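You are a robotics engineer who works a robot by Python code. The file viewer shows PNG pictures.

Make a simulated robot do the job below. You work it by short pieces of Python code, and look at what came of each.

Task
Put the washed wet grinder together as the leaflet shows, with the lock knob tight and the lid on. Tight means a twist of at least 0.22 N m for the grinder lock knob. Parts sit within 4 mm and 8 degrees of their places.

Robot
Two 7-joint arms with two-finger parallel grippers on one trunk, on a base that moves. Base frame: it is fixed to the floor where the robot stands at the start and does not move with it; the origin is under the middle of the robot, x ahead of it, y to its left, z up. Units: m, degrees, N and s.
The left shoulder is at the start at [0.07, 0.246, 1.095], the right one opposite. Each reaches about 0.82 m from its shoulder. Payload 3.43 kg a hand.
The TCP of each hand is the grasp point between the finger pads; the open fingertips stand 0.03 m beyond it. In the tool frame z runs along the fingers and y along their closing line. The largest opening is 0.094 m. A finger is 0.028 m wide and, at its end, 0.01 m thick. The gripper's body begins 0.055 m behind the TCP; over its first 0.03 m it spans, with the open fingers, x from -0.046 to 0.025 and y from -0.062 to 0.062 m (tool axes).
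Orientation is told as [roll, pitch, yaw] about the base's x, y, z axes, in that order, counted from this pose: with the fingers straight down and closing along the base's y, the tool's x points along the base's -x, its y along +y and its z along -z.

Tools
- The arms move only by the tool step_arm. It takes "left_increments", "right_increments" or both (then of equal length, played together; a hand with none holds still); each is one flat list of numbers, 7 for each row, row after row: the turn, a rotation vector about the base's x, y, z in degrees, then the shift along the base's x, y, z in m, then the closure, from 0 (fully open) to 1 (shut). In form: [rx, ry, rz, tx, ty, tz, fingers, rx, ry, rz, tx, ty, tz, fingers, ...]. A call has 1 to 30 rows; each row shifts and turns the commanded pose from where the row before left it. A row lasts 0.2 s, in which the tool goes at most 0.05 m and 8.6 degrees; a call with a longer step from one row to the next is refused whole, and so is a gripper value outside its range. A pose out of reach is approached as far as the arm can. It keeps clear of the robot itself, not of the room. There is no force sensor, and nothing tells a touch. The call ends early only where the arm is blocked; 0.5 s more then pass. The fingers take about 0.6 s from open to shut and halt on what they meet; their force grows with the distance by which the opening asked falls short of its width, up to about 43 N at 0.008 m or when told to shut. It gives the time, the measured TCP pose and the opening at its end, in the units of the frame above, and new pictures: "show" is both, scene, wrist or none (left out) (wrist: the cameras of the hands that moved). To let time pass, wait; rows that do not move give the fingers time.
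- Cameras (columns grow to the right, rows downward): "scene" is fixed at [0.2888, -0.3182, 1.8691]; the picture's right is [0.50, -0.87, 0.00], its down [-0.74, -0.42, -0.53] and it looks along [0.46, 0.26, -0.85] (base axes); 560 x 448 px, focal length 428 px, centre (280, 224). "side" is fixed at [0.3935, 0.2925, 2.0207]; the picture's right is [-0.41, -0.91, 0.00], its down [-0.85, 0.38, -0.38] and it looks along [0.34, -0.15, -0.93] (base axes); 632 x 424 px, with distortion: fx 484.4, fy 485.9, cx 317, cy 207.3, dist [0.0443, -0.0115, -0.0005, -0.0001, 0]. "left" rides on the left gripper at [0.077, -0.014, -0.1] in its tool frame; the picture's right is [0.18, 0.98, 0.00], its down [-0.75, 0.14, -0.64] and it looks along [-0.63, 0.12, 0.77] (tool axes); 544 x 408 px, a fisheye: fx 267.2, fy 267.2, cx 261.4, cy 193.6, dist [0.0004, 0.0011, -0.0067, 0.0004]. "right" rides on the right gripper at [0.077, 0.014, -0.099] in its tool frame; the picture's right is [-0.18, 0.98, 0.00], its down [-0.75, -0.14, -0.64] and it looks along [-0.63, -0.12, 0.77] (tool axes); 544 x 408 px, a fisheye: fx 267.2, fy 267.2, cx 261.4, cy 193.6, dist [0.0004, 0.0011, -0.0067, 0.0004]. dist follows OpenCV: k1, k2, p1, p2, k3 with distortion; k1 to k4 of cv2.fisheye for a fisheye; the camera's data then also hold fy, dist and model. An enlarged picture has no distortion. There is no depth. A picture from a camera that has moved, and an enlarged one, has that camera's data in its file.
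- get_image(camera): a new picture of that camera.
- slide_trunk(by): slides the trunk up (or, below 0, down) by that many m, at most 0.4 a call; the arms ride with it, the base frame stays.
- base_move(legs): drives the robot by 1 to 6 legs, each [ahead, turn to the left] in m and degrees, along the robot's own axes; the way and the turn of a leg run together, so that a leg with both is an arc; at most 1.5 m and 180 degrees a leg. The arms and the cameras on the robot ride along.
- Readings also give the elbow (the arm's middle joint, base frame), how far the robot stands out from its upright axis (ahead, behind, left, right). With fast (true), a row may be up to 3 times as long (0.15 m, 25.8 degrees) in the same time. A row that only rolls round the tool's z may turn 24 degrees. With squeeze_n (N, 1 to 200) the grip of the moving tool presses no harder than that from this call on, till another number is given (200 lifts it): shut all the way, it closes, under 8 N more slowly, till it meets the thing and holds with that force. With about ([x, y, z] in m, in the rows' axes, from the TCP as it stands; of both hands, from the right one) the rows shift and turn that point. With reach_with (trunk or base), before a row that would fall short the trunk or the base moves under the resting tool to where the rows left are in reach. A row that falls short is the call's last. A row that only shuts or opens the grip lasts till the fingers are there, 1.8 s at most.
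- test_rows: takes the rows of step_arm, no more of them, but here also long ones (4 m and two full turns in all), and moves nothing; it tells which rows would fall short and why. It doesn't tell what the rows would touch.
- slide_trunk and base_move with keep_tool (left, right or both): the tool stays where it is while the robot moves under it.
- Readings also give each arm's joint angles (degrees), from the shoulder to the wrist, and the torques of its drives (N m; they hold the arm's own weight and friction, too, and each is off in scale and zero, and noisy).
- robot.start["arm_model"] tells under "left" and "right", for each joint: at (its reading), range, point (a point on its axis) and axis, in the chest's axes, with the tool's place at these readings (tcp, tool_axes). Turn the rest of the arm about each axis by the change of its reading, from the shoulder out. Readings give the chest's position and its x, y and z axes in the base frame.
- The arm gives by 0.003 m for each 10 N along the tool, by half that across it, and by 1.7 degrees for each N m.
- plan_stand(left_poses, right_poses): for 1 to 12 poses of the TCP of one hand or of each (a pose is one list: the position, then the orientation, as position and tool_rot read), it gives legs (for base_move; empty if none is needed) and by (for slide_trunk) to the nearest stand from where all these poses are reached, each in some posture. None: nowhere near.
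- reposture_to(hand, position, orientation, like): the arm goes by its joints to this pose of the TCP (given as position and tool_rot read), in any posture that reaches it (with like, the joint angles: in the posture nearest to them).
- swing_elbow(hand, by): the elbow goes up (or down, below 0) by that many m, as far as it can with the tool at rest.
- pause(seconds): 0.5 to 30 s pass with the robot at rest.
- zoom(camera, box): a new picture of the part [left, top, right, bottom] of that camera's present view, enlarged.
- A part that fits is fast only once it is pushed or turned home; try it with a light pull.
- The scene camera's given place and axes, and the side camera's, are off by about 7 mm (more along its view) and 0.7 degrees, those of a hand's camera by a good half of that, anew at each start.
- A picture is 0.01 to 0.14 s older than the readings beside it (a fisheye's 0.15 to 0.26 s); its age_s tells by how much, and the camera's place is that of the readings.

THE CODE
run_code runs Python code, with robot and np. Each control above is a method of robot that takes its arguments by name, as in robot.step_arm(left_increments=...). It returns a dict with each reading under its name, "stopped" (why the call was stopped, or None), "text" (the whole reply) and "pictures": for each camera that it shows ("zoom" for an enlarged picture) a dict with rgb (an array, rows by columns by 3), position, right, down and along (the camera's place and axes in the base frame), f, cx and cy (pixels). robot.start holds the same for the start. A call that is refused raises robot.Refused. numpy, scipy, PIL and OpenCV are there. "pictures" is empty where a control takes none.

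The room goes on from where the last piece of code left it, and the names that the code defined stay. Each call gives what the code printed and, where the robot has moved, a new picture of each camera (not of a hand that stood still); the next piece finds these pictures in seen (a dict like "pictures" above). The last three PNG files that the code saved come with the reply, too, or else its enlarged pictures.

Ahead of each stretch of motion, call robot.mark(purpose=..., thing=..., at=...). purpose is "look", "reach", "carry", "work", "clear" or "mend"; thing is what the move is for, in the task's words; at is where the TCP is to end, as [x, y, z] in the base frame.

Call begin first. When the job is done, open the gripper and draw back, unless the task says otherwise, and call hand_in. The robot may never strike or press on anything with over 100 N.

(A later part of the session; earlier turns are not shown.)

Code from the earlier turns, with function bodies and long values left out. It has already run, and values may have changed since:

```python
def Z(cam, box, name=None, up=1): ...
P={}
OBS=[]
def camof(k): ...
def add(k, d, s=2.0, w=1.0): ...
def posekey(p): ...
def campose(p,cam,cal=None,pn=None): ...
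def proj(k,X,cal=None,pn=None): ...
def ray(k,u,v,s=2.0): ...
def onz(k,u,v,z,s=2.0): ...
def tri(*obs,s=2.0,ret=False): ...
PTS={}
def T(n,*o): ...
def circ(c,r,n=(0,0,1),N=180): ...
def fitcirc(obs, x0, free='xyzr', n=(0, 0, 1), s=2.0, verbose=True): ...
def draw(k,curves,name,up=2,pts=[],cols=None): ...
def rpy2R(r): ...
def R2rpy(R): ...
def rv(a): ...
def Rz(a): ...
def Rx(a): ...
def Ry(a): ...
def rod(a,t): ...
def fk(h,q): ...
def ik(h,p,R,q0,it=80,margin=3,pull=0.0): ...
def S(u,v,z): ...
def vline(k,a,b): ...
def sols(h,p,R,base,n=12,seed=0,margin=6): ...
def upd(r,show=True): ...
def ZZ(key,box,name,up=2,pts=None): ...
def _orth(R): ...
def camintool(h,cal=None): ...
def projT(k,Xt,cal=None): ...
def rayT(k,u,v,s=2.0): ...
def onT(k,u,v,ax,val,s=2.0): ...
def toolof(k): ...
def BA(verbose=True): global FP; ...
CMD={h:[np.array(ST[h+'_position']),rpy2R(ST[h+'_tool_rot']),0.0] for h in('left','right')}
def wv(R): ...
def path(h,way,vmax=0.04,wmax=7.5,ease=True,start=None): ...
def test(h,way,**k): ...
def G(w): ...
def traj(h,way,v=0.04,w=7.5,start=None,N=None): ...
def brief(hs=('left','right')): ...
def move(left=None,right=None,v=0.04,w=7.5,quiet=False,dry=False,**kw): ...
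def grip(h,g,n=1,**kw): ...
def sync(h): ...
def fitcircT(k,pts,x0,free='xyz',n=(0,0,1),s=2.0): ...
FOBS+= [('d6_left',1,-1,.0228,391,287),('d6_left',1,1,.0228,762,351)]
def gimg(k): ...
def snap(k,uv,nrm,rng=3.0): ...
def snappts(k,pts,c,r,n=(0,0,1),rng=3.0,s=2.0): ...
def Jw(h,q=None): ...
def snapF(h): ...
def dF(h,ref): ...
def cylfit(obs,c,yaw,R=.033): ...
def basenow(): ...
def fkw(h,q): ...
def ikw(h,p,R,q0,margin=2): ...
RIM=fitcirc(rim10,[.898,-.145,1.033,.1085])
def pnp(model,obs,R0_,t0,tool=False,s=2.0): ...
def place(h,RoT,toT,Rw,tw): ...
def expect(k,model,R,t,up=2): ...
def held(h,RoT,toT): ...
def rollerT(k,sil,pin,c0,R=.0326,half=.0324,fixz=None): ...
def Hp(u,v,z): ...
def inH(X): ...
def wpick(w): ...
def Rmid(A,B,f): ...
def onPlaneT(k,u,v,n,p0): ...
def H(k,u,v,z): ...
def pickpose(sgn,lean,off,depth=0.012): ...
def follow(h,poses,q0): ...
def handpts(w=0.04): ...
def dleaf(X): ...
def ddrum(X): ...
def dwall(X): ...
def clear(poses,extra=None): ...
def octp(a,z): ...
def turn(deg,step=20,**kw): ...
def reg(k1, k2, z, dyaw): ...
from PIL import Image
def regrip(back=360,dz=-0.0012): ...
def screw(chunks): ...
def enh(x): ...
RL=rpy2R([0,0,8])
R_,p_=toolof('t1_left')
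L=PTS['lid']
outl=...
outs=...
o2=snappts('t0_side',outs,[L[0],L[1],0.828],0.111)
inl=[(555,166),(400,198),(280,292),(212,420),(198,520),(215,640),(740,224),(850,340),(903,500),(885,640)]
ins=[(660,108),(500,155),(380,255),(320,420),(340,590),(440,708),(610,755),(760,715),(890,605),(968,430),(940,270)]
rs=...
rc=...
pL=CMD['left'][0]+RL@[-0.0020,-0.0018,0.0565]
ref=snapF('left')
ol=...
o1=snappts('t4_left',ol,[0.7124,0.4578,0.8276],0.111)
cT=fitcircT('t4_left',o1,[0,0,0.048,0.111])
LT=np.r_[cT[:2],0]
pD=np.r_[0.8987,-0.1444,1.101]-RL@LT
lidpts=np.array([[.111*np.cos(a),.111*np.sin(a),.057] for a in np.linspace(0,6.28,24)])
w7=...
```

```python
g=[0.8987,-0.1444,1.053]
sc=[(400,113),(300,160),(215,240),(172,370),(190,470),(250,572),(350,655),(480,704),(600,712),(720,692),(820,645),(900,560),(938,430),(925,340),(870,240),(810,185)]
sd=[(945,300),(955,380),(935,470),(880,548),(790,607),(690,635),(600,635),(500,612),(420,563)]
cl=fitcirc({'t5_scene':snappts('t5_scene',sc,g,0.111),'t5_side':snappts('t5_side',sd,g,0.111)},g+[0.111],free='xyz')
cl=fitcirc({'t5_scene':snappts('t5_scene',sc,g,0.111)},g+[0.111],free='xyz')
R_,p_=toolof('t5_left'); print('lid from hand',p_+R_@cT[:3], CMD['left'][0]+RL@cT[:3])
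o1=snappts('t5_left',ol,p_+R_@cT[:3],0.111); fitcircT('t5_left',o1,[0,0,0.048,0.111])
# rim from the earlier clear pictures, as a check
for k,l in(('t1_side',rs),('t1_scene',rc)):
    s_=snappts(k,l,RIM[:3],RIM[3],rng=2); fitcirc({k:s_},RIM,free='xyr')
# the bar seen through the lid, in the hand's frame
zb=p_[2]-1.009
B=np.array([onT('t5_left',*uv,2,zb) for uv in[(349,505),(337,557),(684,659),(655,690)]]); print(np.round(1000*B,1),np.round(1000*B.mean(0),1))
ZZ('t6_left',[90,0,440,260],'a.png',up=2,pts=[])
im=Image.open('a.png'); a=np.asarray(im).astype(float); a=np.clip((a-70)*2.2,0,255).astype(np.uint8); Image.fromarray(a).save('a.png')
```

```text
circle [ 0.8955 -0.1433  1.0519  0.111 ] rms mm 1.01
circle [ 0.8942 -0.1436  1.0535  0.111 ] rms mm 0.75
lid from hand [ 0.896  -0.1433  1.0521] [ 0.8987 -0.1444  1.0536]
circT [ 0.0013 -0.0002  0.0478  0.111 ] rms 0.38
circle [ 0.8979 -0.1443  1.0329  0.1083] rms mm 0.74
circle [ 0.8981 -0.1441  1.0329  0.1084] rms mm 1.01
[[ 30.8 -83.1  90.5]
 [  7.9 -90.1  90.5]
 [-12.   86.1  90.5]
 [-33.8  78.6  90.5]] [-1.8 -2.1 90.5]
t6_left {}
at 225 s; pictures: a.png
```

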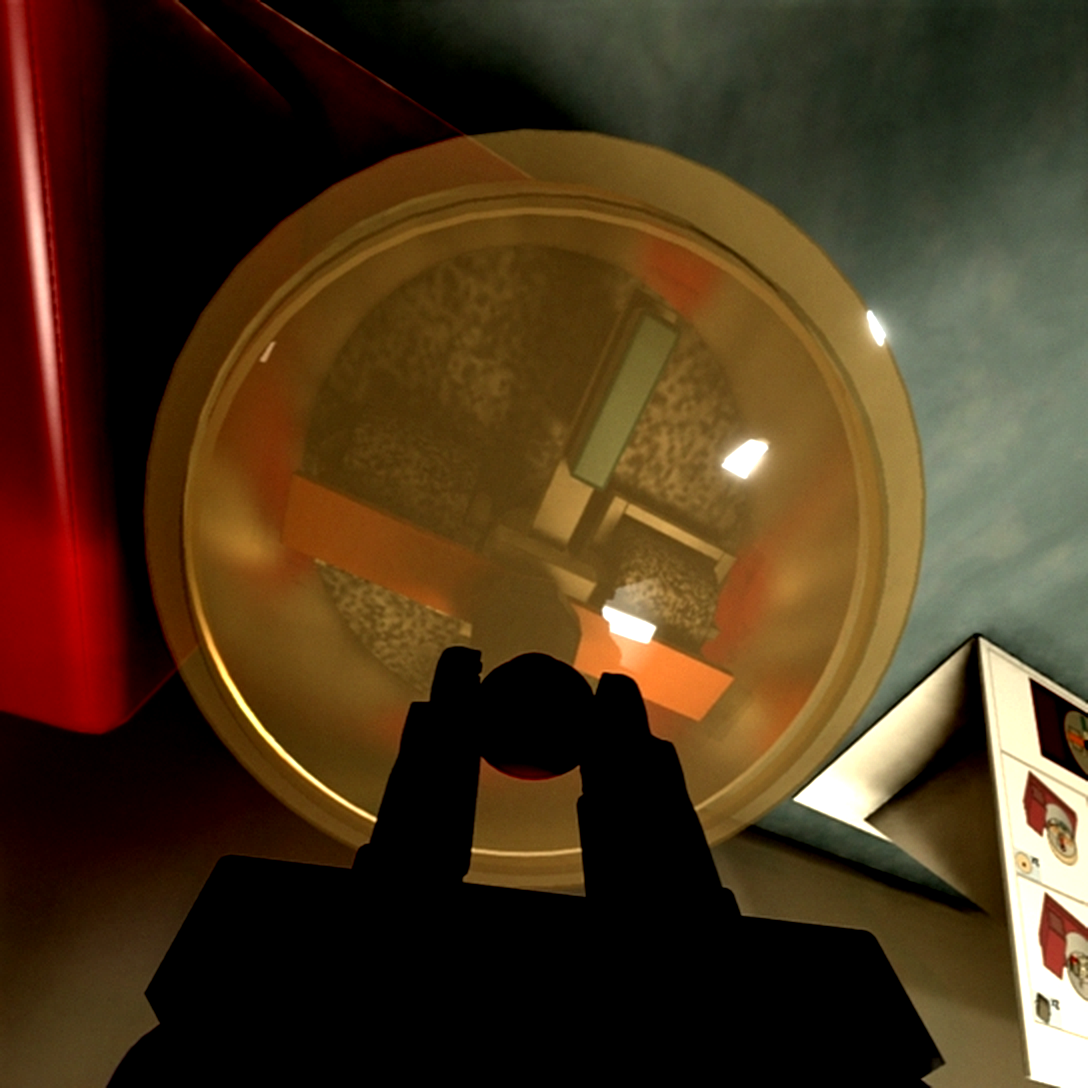

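```python
cr=fitcircT('t6_left',[(200,630),(237,701),(298,770),(370,821),(530,856),(720,798),(183,520),(540,181),(430,196),(300,270),(210,400),(760,262)],[0,0,0.067,0.108])
print('rim - lid, world',np.round(1000*RL@np.r_[cr[:2]-cT[:2],0],1),'drop to flange contact',cr[2]-cT[2])
ref=snapF('left')
p=CMD['left'][0]+[0.0029,-0.0012,0]
r=move(left=[dict(p=p+[0,0,-0.004],n=1),dict(p=p+[0,0,-0.014],v=0.005)]); F=dF('left',ref)
if np.linalg.norm(F)<5:
    r=move(left=[dict(p=p+[0,0,-0.019],v=0.003)]); F=dF('left',ref)
ZZ('t7_left',[90,0,440,260],'a.png',pts=[])
ZZ('t7_scene',[290,140,400,250],'b.png',pts=[])
ZZ('t7_side',[345,60,455,180],'c.png',pts=[])
```

```text
circT [-0.0003 -0.0016  0.0651  0.108 ] rms 0.57
rim - lid, world [ 1.7 -1.3  0. ] drop to flange contact 0.01767134785435981
>> ["left joints allow a turn about the tool's z of: [300.0, -90.0]"]
left pos [0.9014, -0.1438, 1.0884] rot [0.1, -0.2, 8.0] w 0.0324 | meas-cmd mm [-1.5  1.6  1.4] deg [ 0.1 -0.2  0. ]
   q [110.4, -5.2, 63.6, 56.0, -28.1, -95.9, 97.2] tau [23.42, 3.99, 6.06, -6.12, -0.1, -0.1, -0.21] elbow [0.7157, 0.1338, 1.318]
clock 226.4 chest [0.3511, -0.021, 1.2326] stopped None
   dtau [-1.88 -0.92 -0.99 -0.16 -0.2  -0.04  0.  ] ext force change [-1.4  0.1  3.4]
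>> ["left joints allow a turn about the tool's z of: [290.0, -90.0]"]
left pos [0.9015, -0.1442, 1.0846] rot [0.0, -0.1, 8.1] w 0.0324 | meas-cmd mm [-1.4  1.2  2.6] deg [ 0.  -0.1  0.1]
   q [110.1, -5.4, 63.4, 55.8, -28.3, -95.4, 97.0] tau [20.77, 3.14, 5.09, -6.01, 0.23, -0.36, -0.11] elbow [0.7139, 0.131, 1.3177]
clock 227.1 chest [0.3509, -0.0207, 1.2327] stopped None
   dtau [-4.53 -1.77 -1.96 -0.05  0.13 -0.3   0.1 ] ext force change [ 0.4 -1.2  6.4]
t7_left {}
t7_scene {}
t7_side {}
at 227 s; pictures: scene, left, side, a.png, b.png, c.png
```

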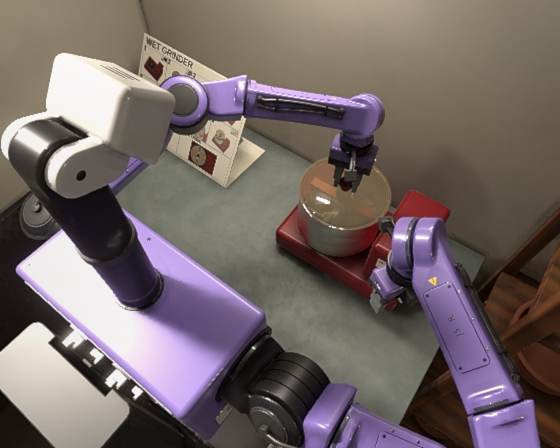

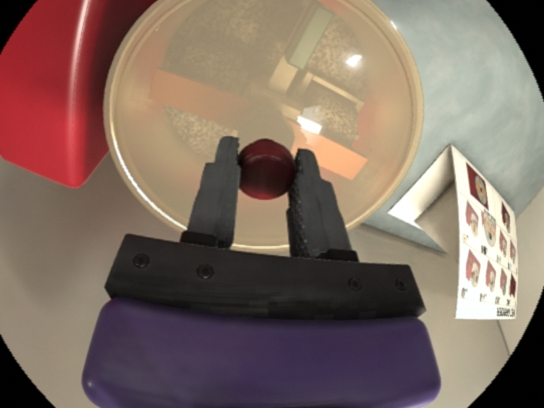

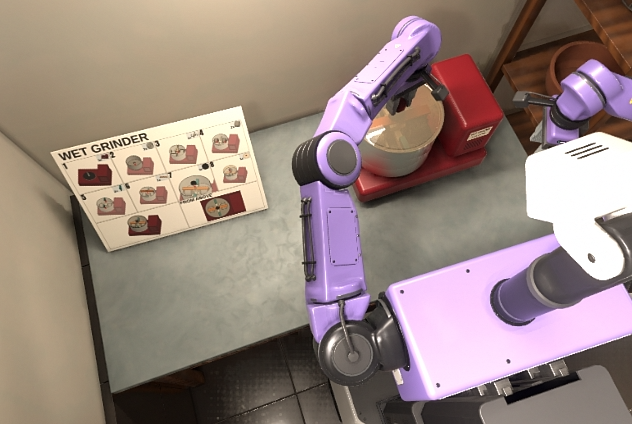

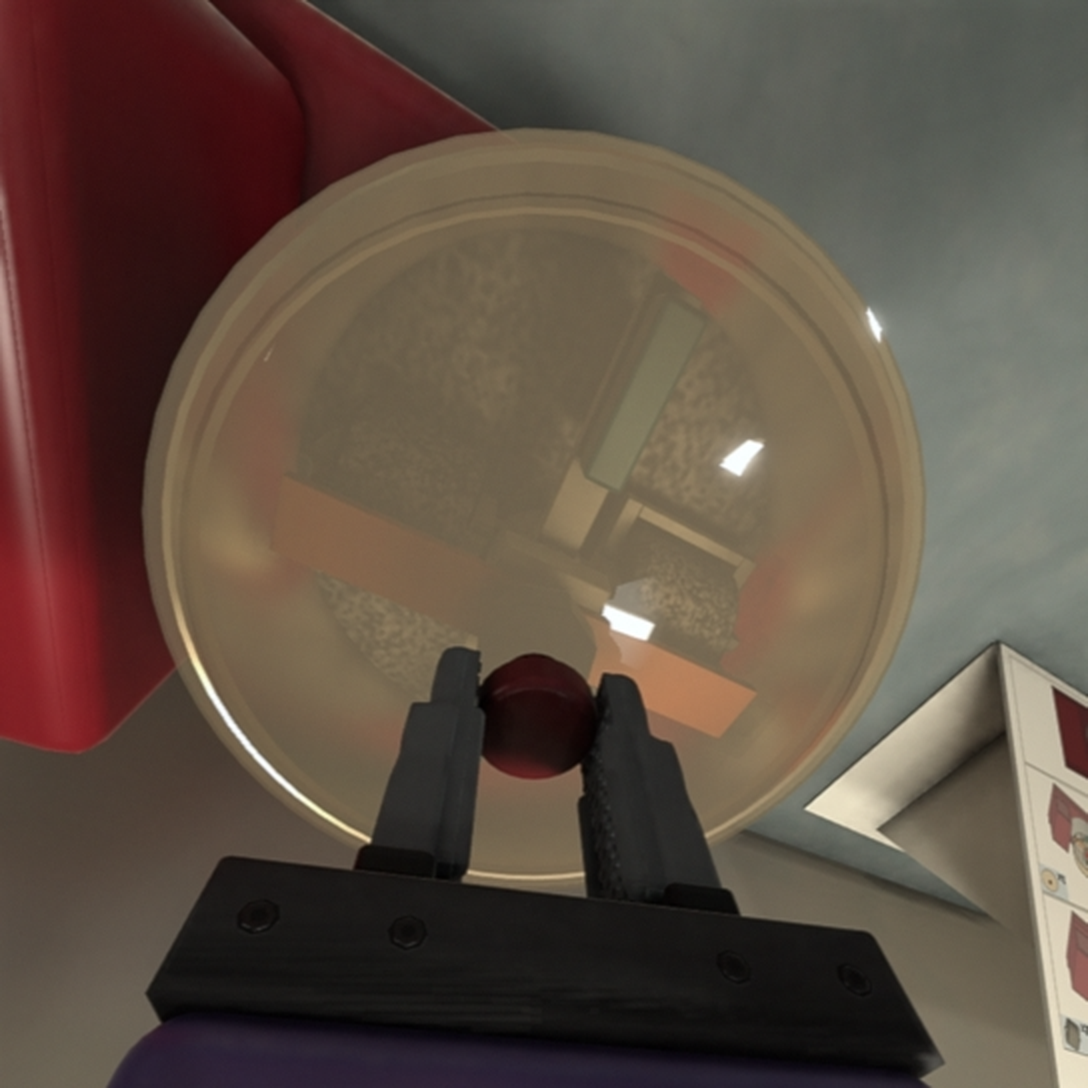

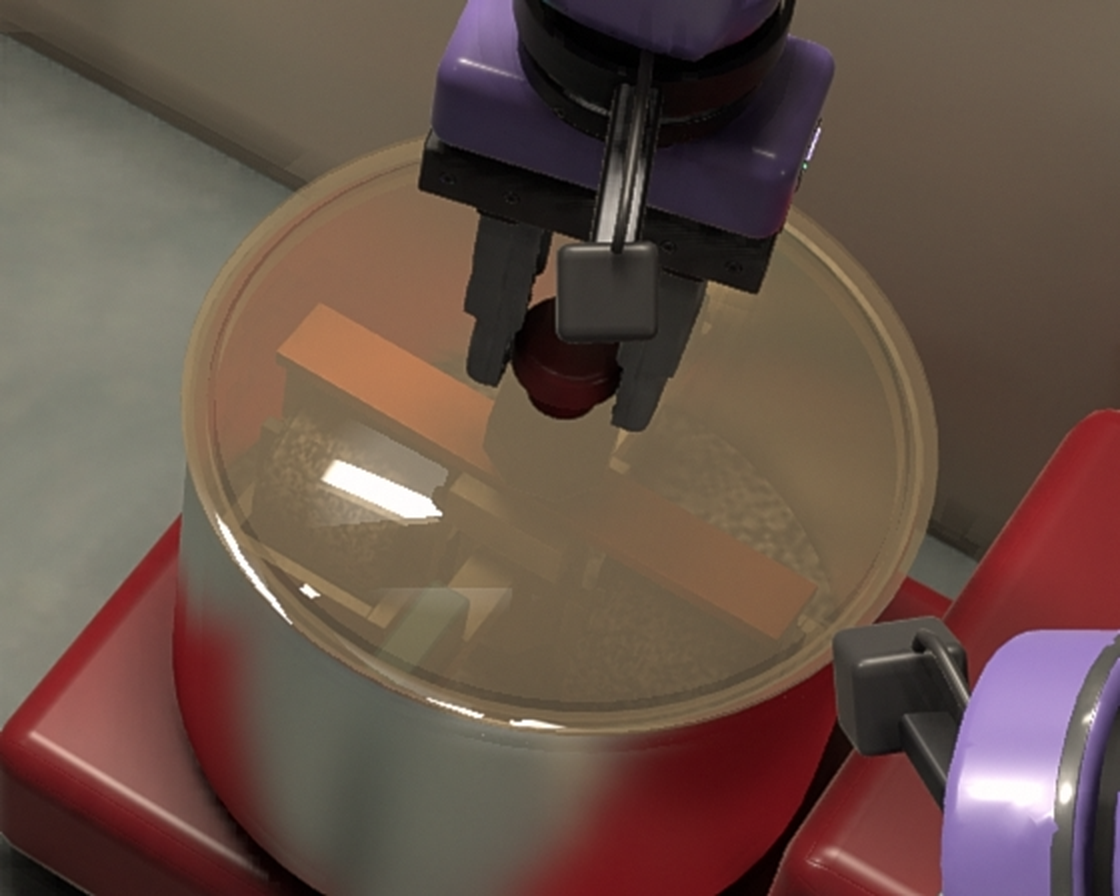

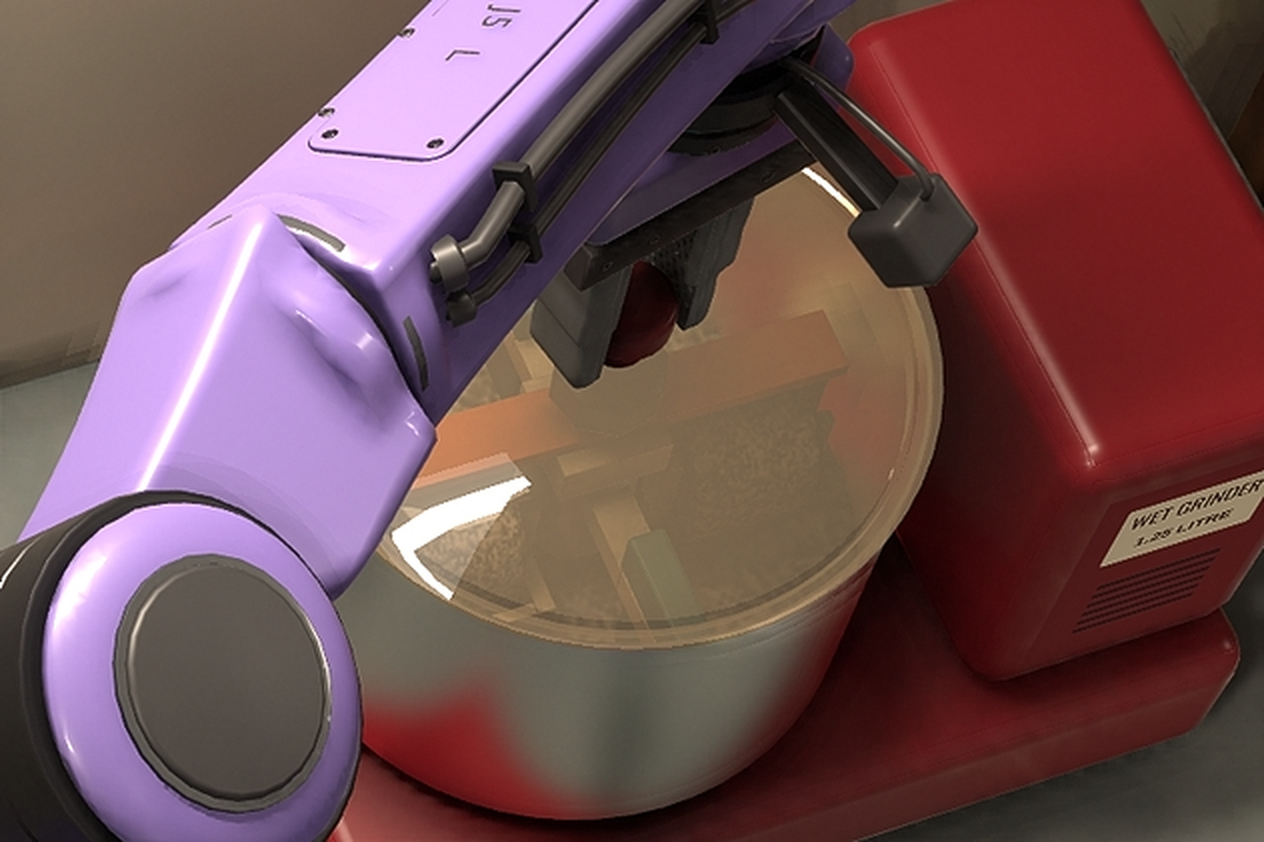

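```python
g=[0.899,-0.1444,1.037]
sc=[(400,142),(300,187),(222,262),(182,390),(197,490),(255,592),(350,673),(480,725),(600,733),(720,713),(820,664),(900,578),(937,450),(925,362),(870,265),(810,210)]
sd=[(930,310),(943,400),(925,480),(875,556),(790,618),(690,647),(600,647),(500,625),(410,572)]
o2=snappts('t7_scene',sc,g,0.111); o3=snappts('t7_side',sd,g,0.111)
cl=fitcirc({'t7_scene':o2,'t7_side':o3},g+[0.111],free='xyz')
ol2=[(540,128),(420,147),(300,205),(200,315),(143,500),(160,630),(230,760),(330,842),(740,832),(830,758),(905,625),(926,500),(900,365),(810,230),(680,155)]
R_,p_=toolof('t7_left')
cT2=fitcircT('t7_left',snappts('t7_left',ol2,p_+R_@cT[:3],0.111),[0,0,0.048,0.111])
cr=fitcircT('t7_left',[(540,147),(420,165),(300,228),(205,345),(162,500),(180,635),(240,745),(330,825),(530,878),(740,820),(820,748),(890,625),(910,500),(880,360),(800,245),(680,174)],[0,0,0.05,0.108])
B=np.array([onT('t7_left',*uv,2,p_[2]-1.009) for uv in[(285,478),(270,545),(757,691),(722,737)]]); print(np.round(1000*B.mean(0),1),np.round(1000*np.linalg.norm(B[0]-B[3]),1),np.round(1000*np.linalg.norm(B[1]-B[2]),1))
```

```text
circle [ 0.8999 -0.1451  1.0366  0.111 ] rms mm 0.81
circT [ 0.0014 -0.0002  0.0478  0.111 ] rms 0.42
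circT [ 0.0025 -0.0001  0.0498  0.108 ] rms 0.58
[ 2.5  1.4 75.4] 178.7 178.1
at 227 s; pictures: none, as the robot has not moved
```

```python
robot.mark(purpose='work',thing='lid',at=np.round(CMD['left'][0]+[-0.001,0,0.0],3).tolist())
r=move(left=[dict(dp=[-0.0013,0.0005,-0.001],n=1),dict(dp=[0,0,-0.0035],n=2)]); F=dF('left',ref)
ZZ('t8_left',[90,0,440,260],'a.png',pts=[])
ZZ('t8_scene',[290,140,400,250],'b.png',pts=[])
A=P['t7_scene']['rgb'].astype(int); B=P['t8_scene']['rgb'].astype(int)
Image.fromarray(np.clip(128+2*(B-A),0,255).astype(np.uint8)).resize((1120,896),Image.BICUBIC).save('c.png')
```

```text
>> ["left joints allow a turn about the tool's z of: [290.0, -90.0]"]
left pos [0.901, -0.1441, 1.0846] rot [0.0, -0.2, 8.1] w 0.0324 | meas-cmd mm [-0.6  0.8  7.1] deg [ 0.  -0.2  0.1]
   q [109.0, -4.7, 65.3, 56.2, -30.4, -96.1, 98.1] tau [13.23, 1.41, 2.01, -2.29, 0.43, -0.34, -0.27] elbow [0.7196, 0.1322, 1.3146]
clock 228.2 chest [0.3512, -0.0207, 1.2337] stopped None
   dtau [-12.07  -3.5   -5.04   3.67   0.33  -0.28  -0.06] ext force change [ 2.3 -1.1 21.4]
t8_left {}
t8_scene {}
at 228 s; pictures: scene, side, a.png, b.png, c.png
```

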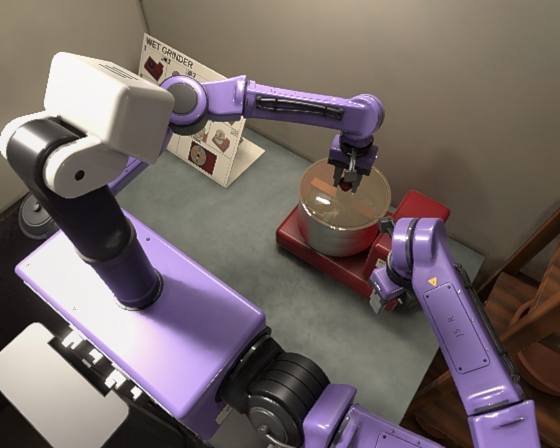

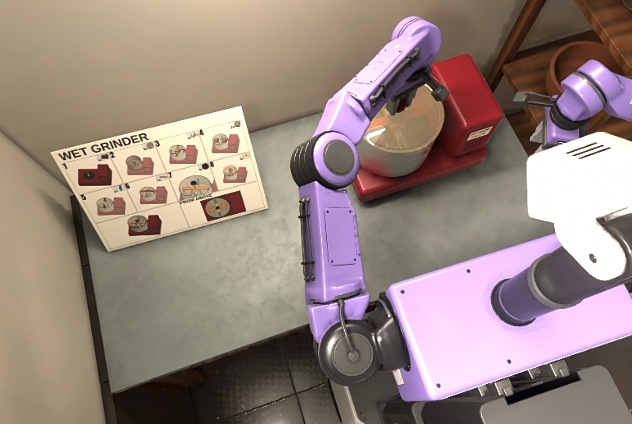

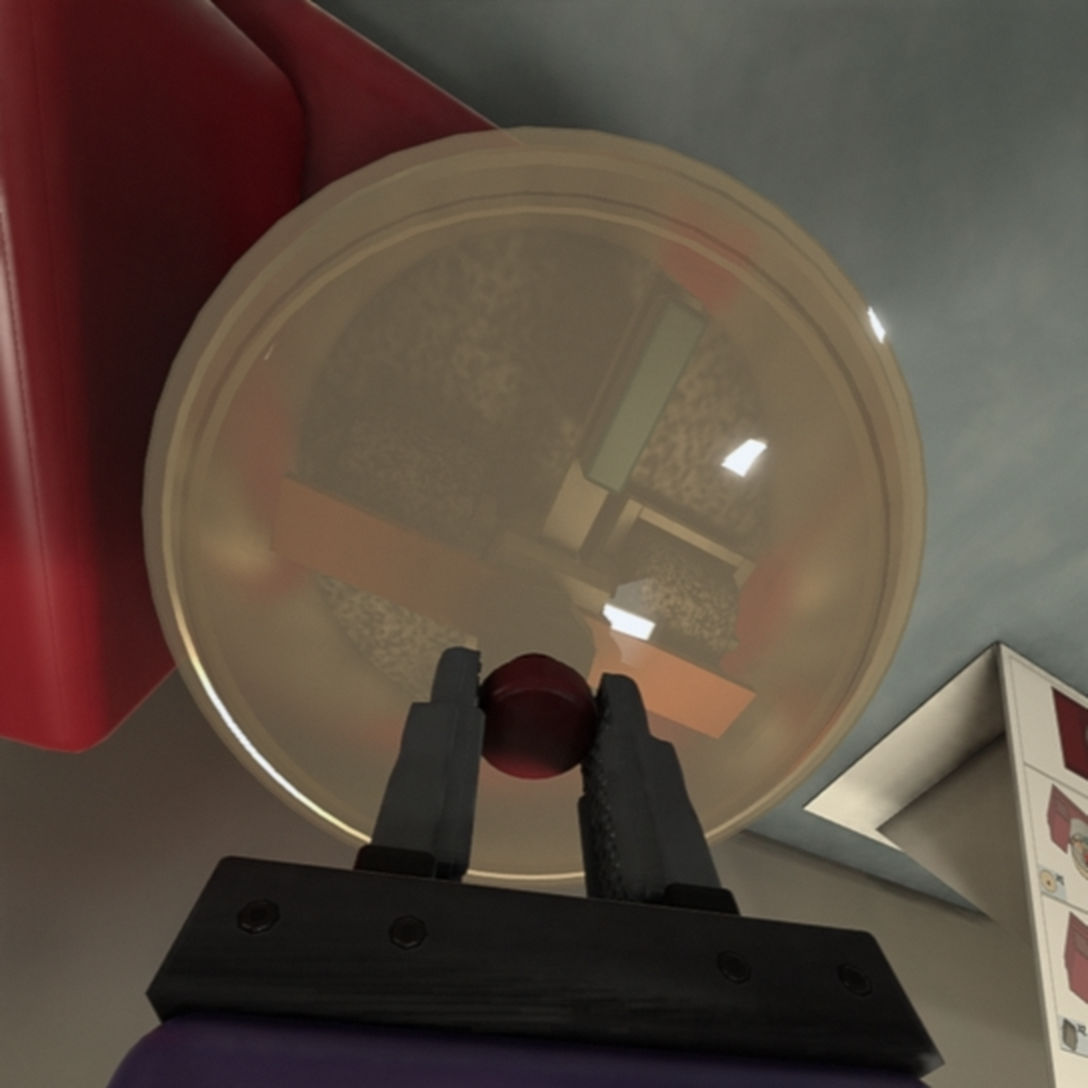

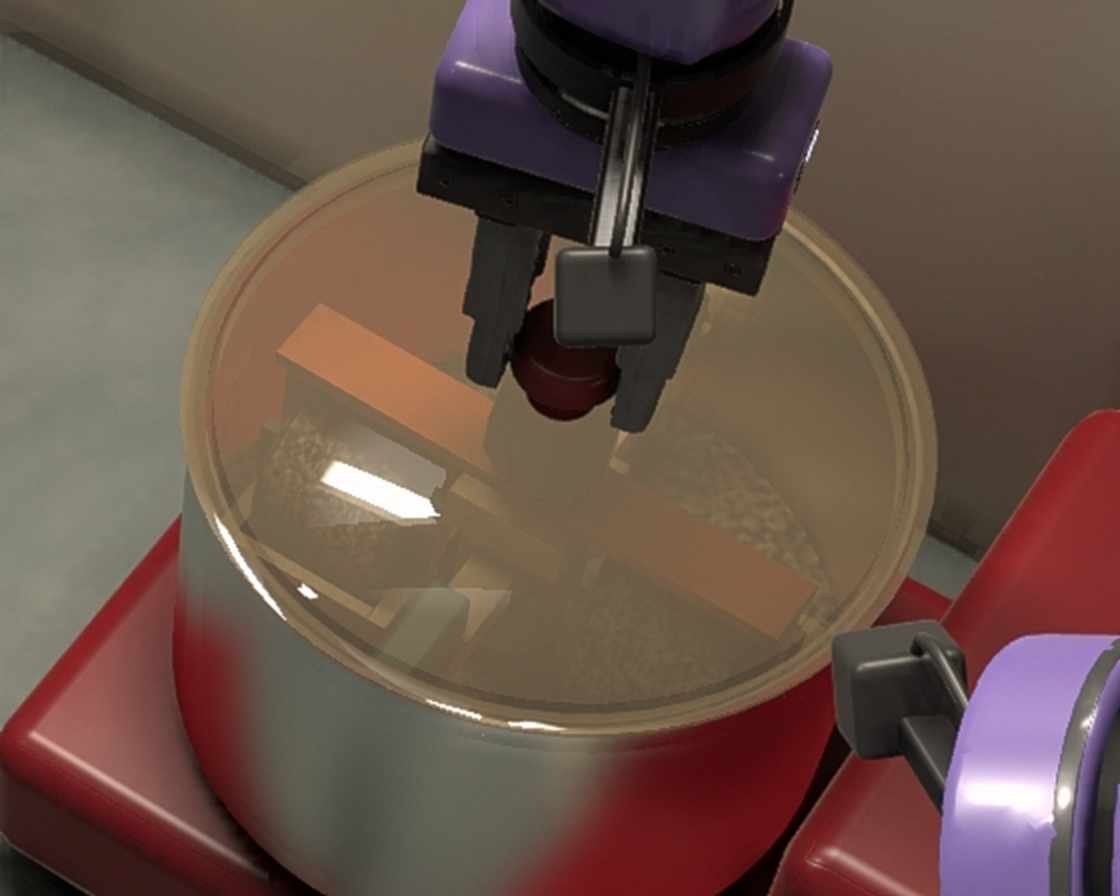

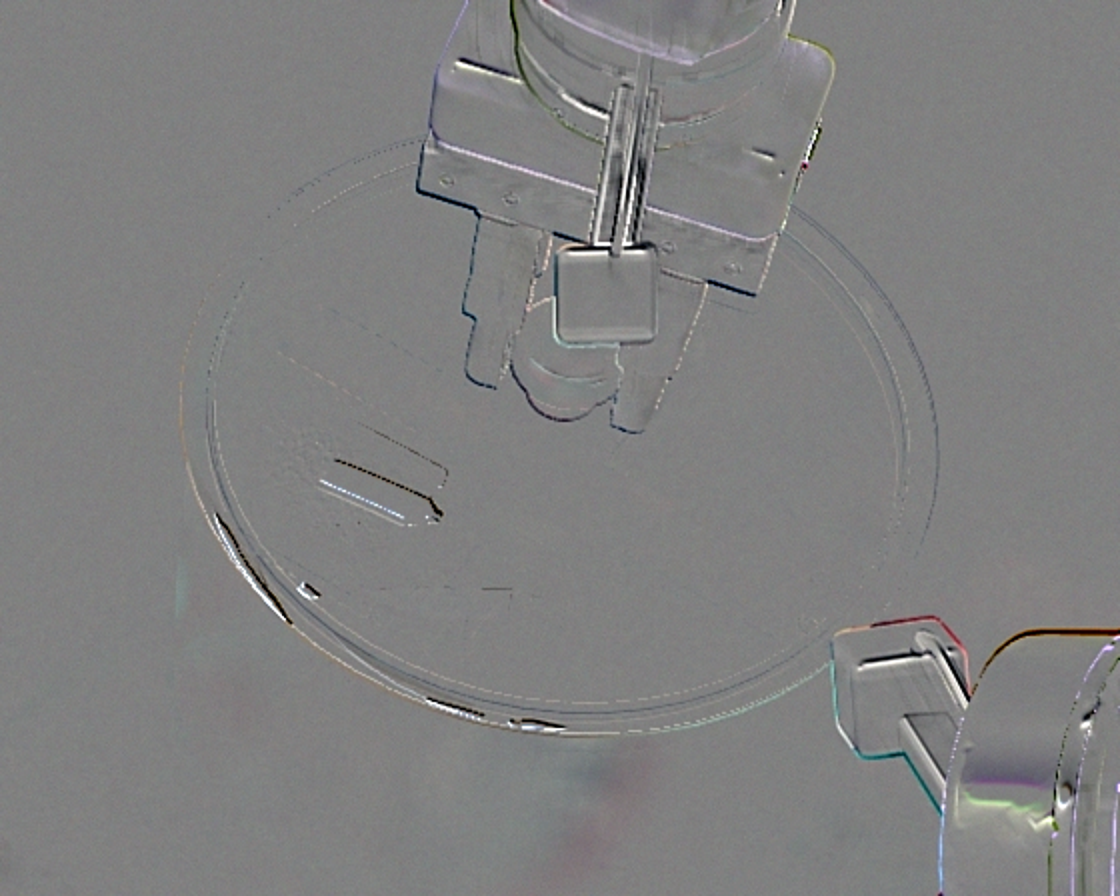

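```python
ZZ('t9_scene',[295,178,355,238],'a.png',pts=[])
ZZ('t9_side',[370,110,450,165],'b.png',pts=[])
ZZ('t9_left',[90,40,190,200],'c.png',pts=[])
for f in('a.png','b.png','c.png'):
    a=np.asarray(Image.open(f)).astype(float); a=np.clip((a-45)*1.8,0,255).astype(np.uint8); Image.fromarray(a).save(f)
```

```text
t9_scene {}
t9_side {}
t9_left {}
at 228 s; pictures: a.png, b.png, c.png
```

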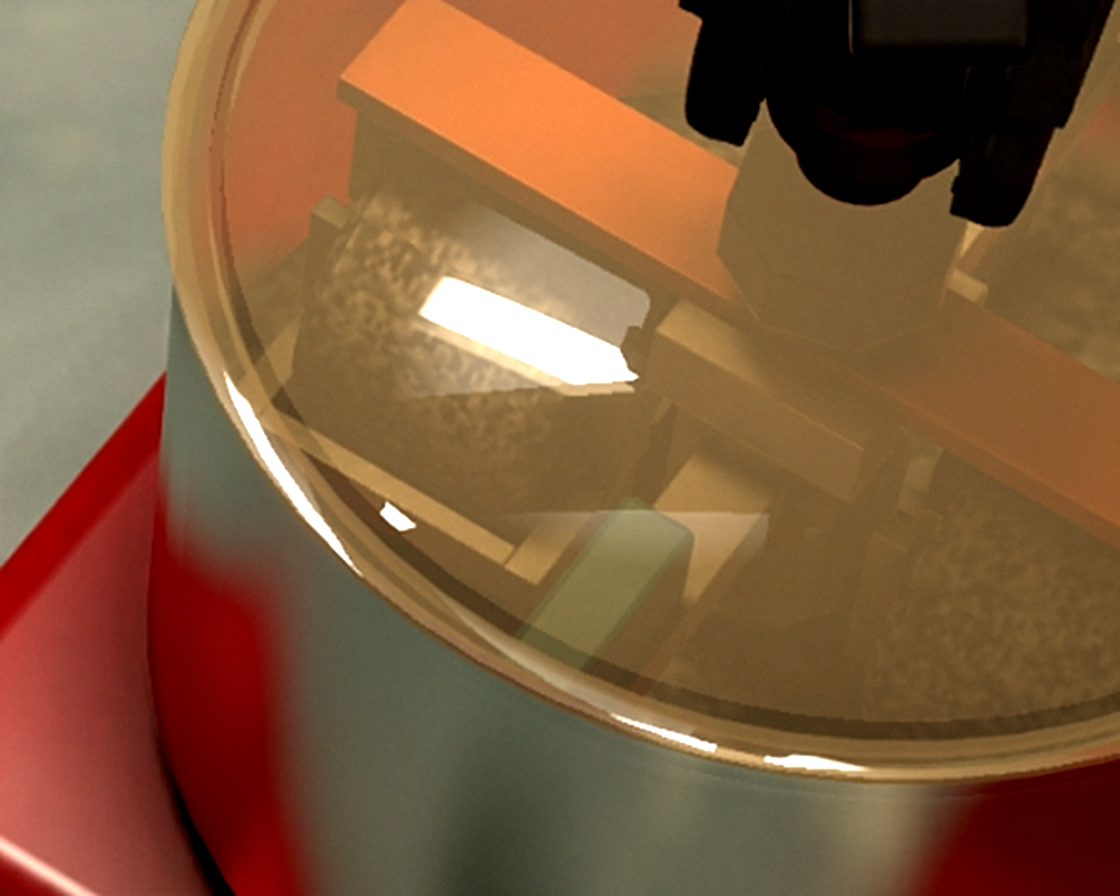

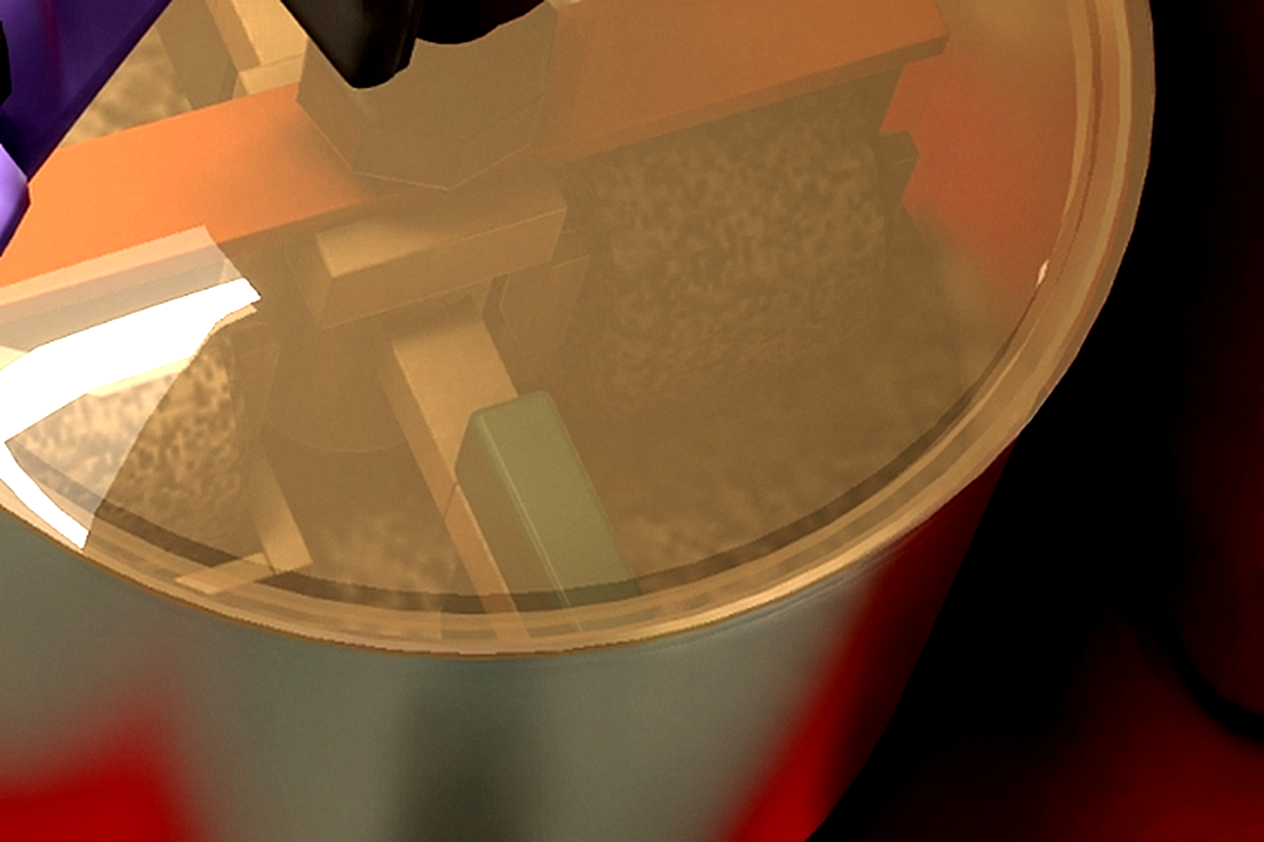

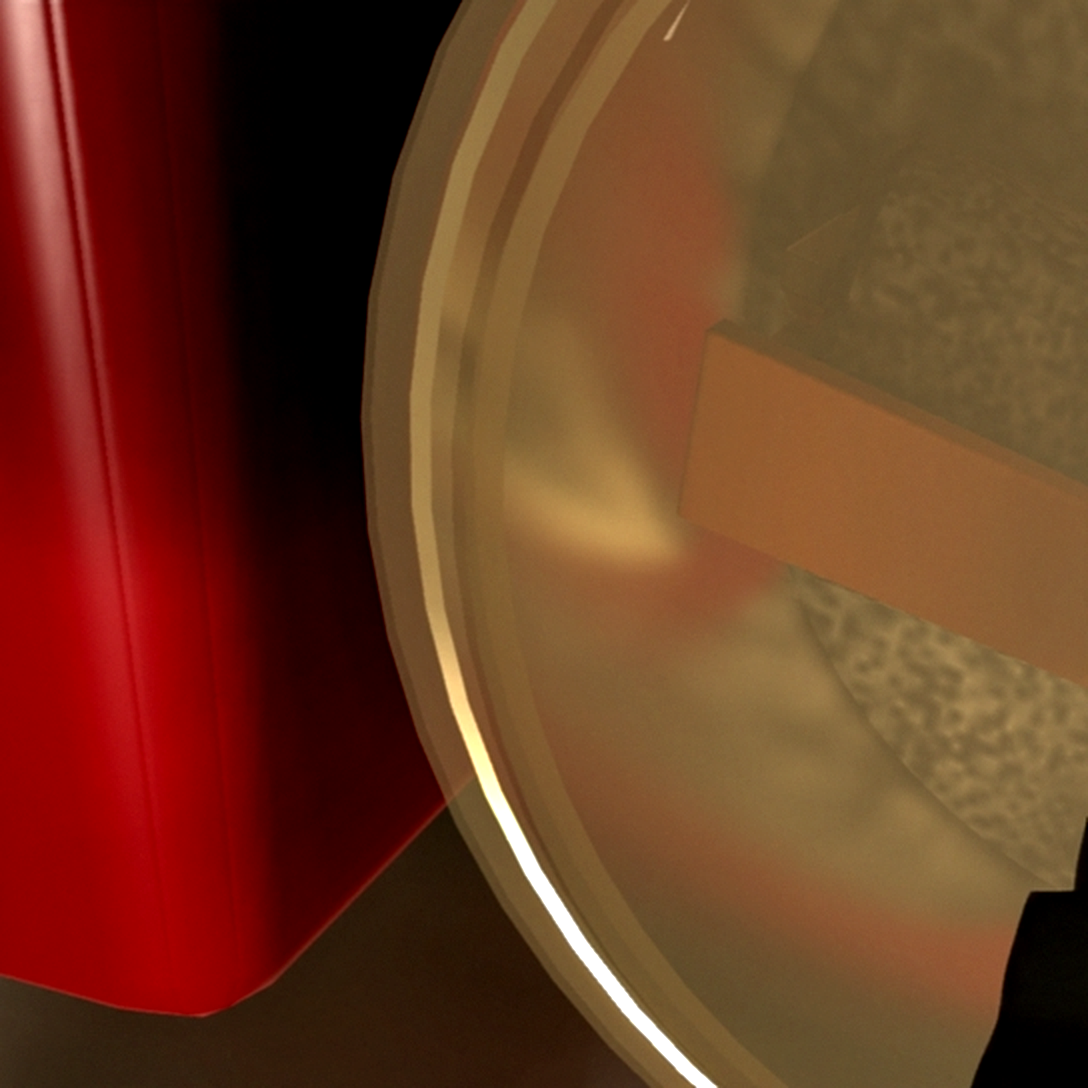

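```python
r=move(left=[dict(dp=[0,0,-0.004],n=2)]); F=dF('left',ref)
ZZ('t10_left',[90,40,190,200],'c.png',pts=[])
ZZ('t10_scene',[295,178,355,238],'a.png',pts=[])
A=P['t9_scene']['rgb'].astype(int); B=P['t10_scene']['rgb'].astype(int)
Image.fromarray(np.clip(128+2*(B-A),0,255).astype(np.uint8)).resize((1120,896),Image.BICUBIC).save('b.png')
a=np.asarray(Image.open('c.png')).astype(float); Image.fromarray(np.clip((a-45)*1.8,0,255).astype(np.uint8)).save('c.png')
```

```text
>> ["left joints allow a turn about the tool's z of: [290.0, -90.0]"]
left pos [0.901, -0.1441, 1.0846] rot [0.0, -0.3, 8.1] w 0.0324 | meas-cmd mm [-0.6  0.8 11.1] deg [ 0.  -0.3  0.1]
   q [108.9, -4.8, 65.2, 56.0, -30.4, -96.1, 97.9] tau [8.93, 0.14, 1.02, -0.1, 0.44, -0.27, -0.26] elbow [0.7196, 0.1322, 1.3146]
clock 228.7 chest [0.3503, -0.0206, 1.2337] stopped None
   dtau [-16.37  -4.77  -6.03   5.86   0.34  -0.21  -0.05] ext force change [ 3.1 -0.5 29. ]
t10_left {}
t10_scene {}
at 229 s; pictures: scene, side, a.png, b.png, c.png
```

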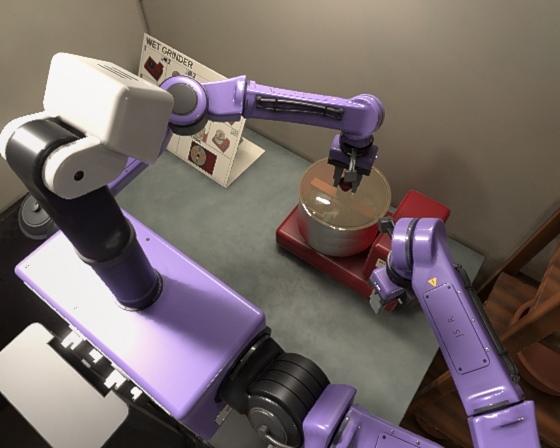

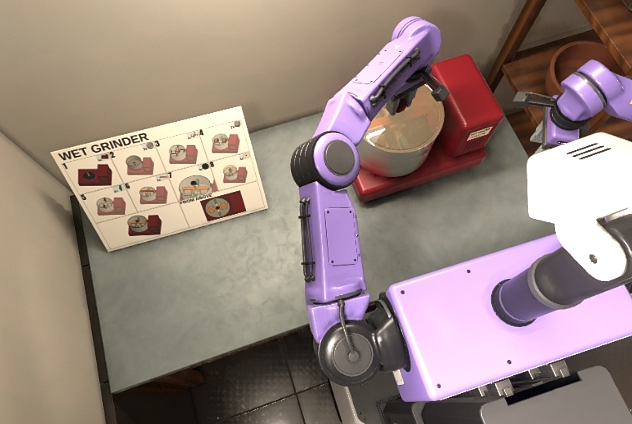

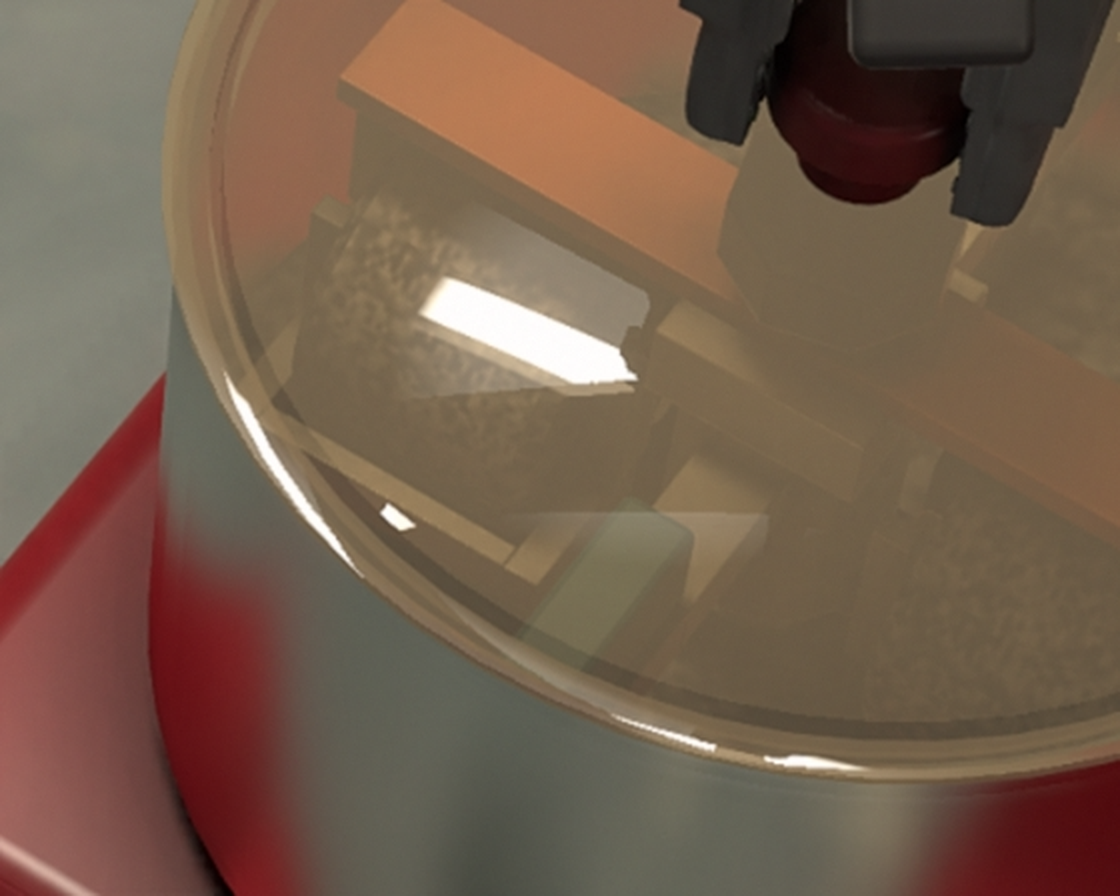

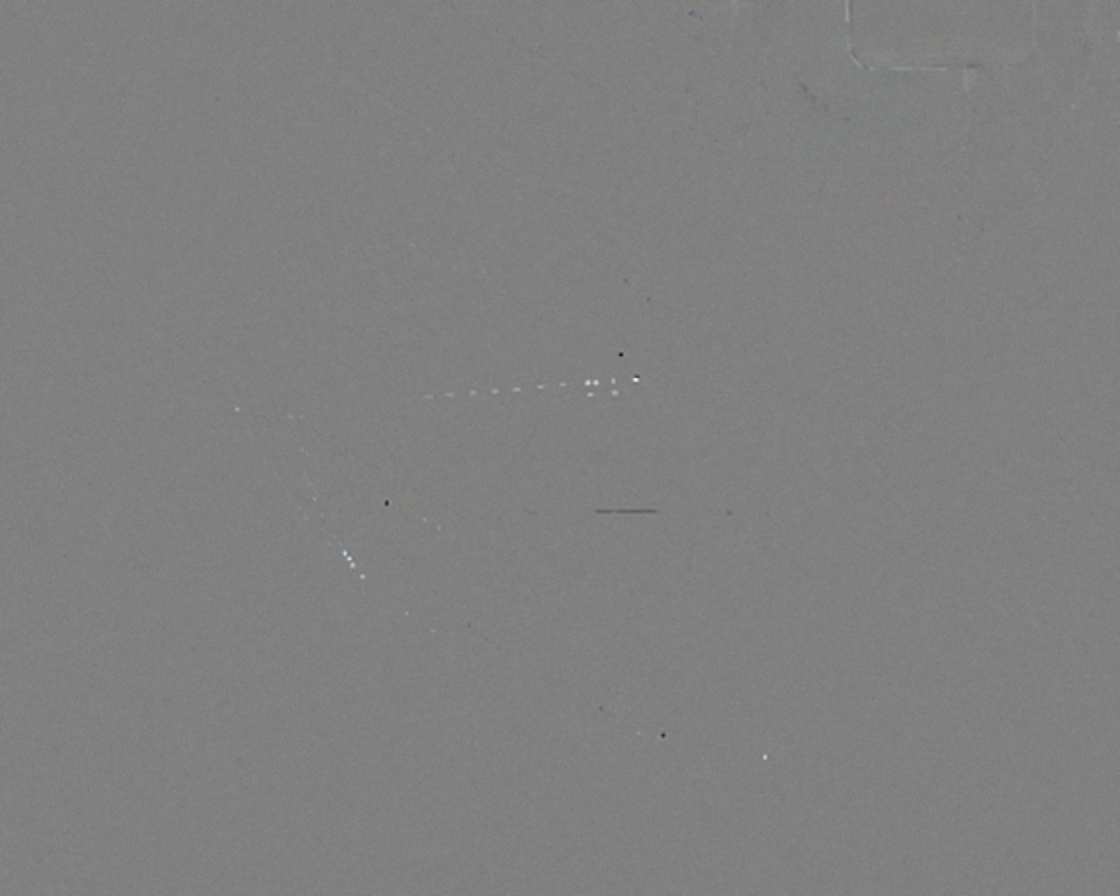

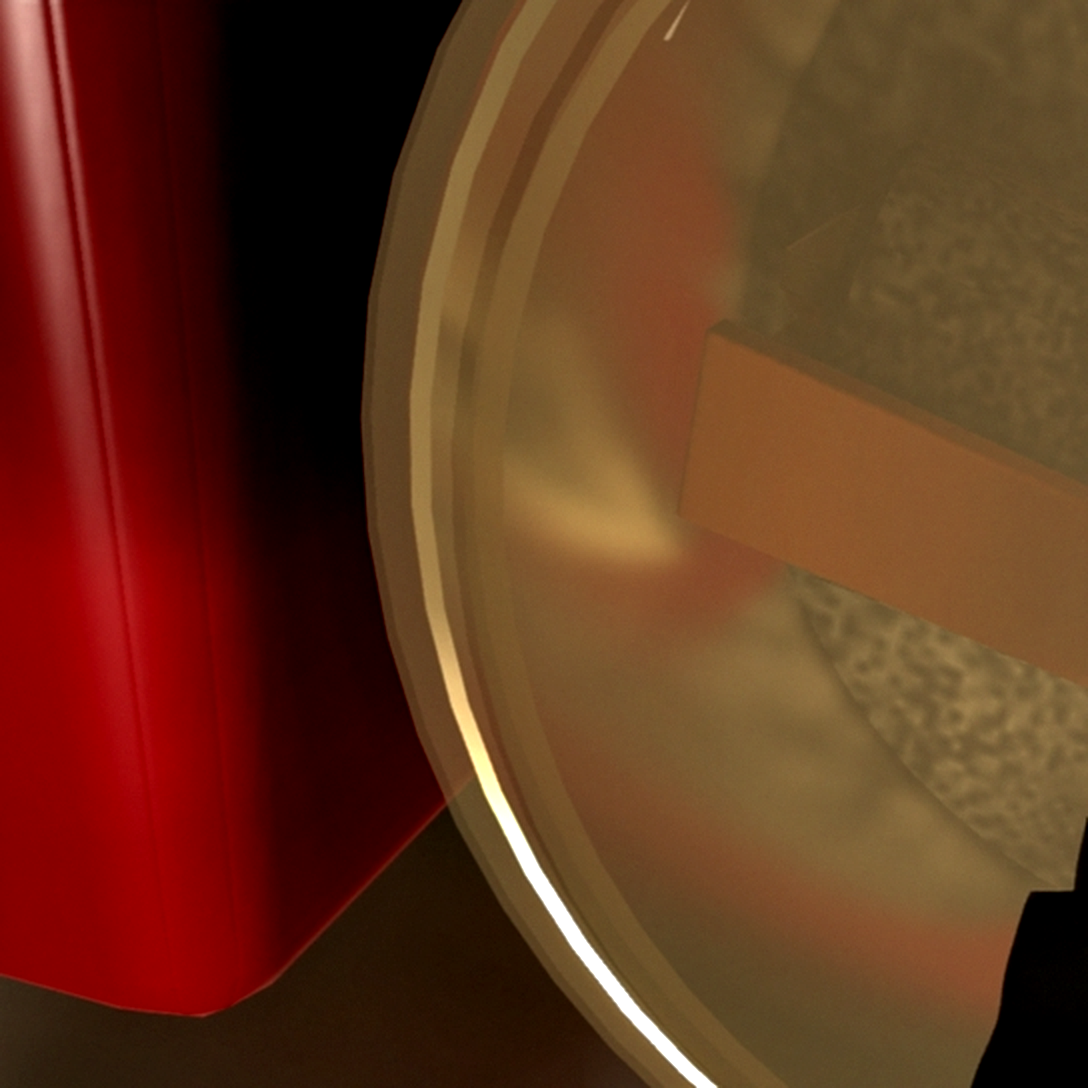

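```python
p=CMD['left'][0].copy(); p[2]=1.0832
pE=np.array([0.76,0.13,1.15])
robot.mark(purpose='clear',thing='lid',at=pE.tolist())
r=move(left=[dict(p=p,n=2),dict(g=G(.06),n=2)],quiet=True)
w8=[dict(p=p+[-0.003,0.003,0.055],b=.02,v=.025),dict(p=pE,g=G(.08))]
if move(left=w8,dry=True):
    r=move(left=w8)
    ZZ('u0_scene',[265,135,455,310],'a.png',pts=[])
    ZZ('u0_side',[325,45,510,210],'b.png',pts=[])
```

```text
>> ["left joints allow a turn about the tool's z of: [300.0, -90.0]"]
11 rows: every row is in reach
>> ["left joints allow a turn about the tool's z of: [330.0, -90.0]"]
left pos [0.7576, 0.129, 1.1478] rot [-0.2, -0.2, 8.1] w 0.0826 | meas-cmd mm [-2.4 -1.  -2.2] deg [-0.2 -0.2  0.1]
   q [138.6, 57.2, 58.0, 126.5, -32.6, -101.6, 107.1] tau [12.99, -4.54, 6.85, -5.55, 0.19, -0.16, -0.14] elbow [0.6057, 0.4268, 1.3576]
clock 233.1 chest [0.3524, -0.0196, 1.2334] stopped None
u0_scene {}
u0_side {}
at 233 s; pictures: scene, left, side, a.png, b.png
```

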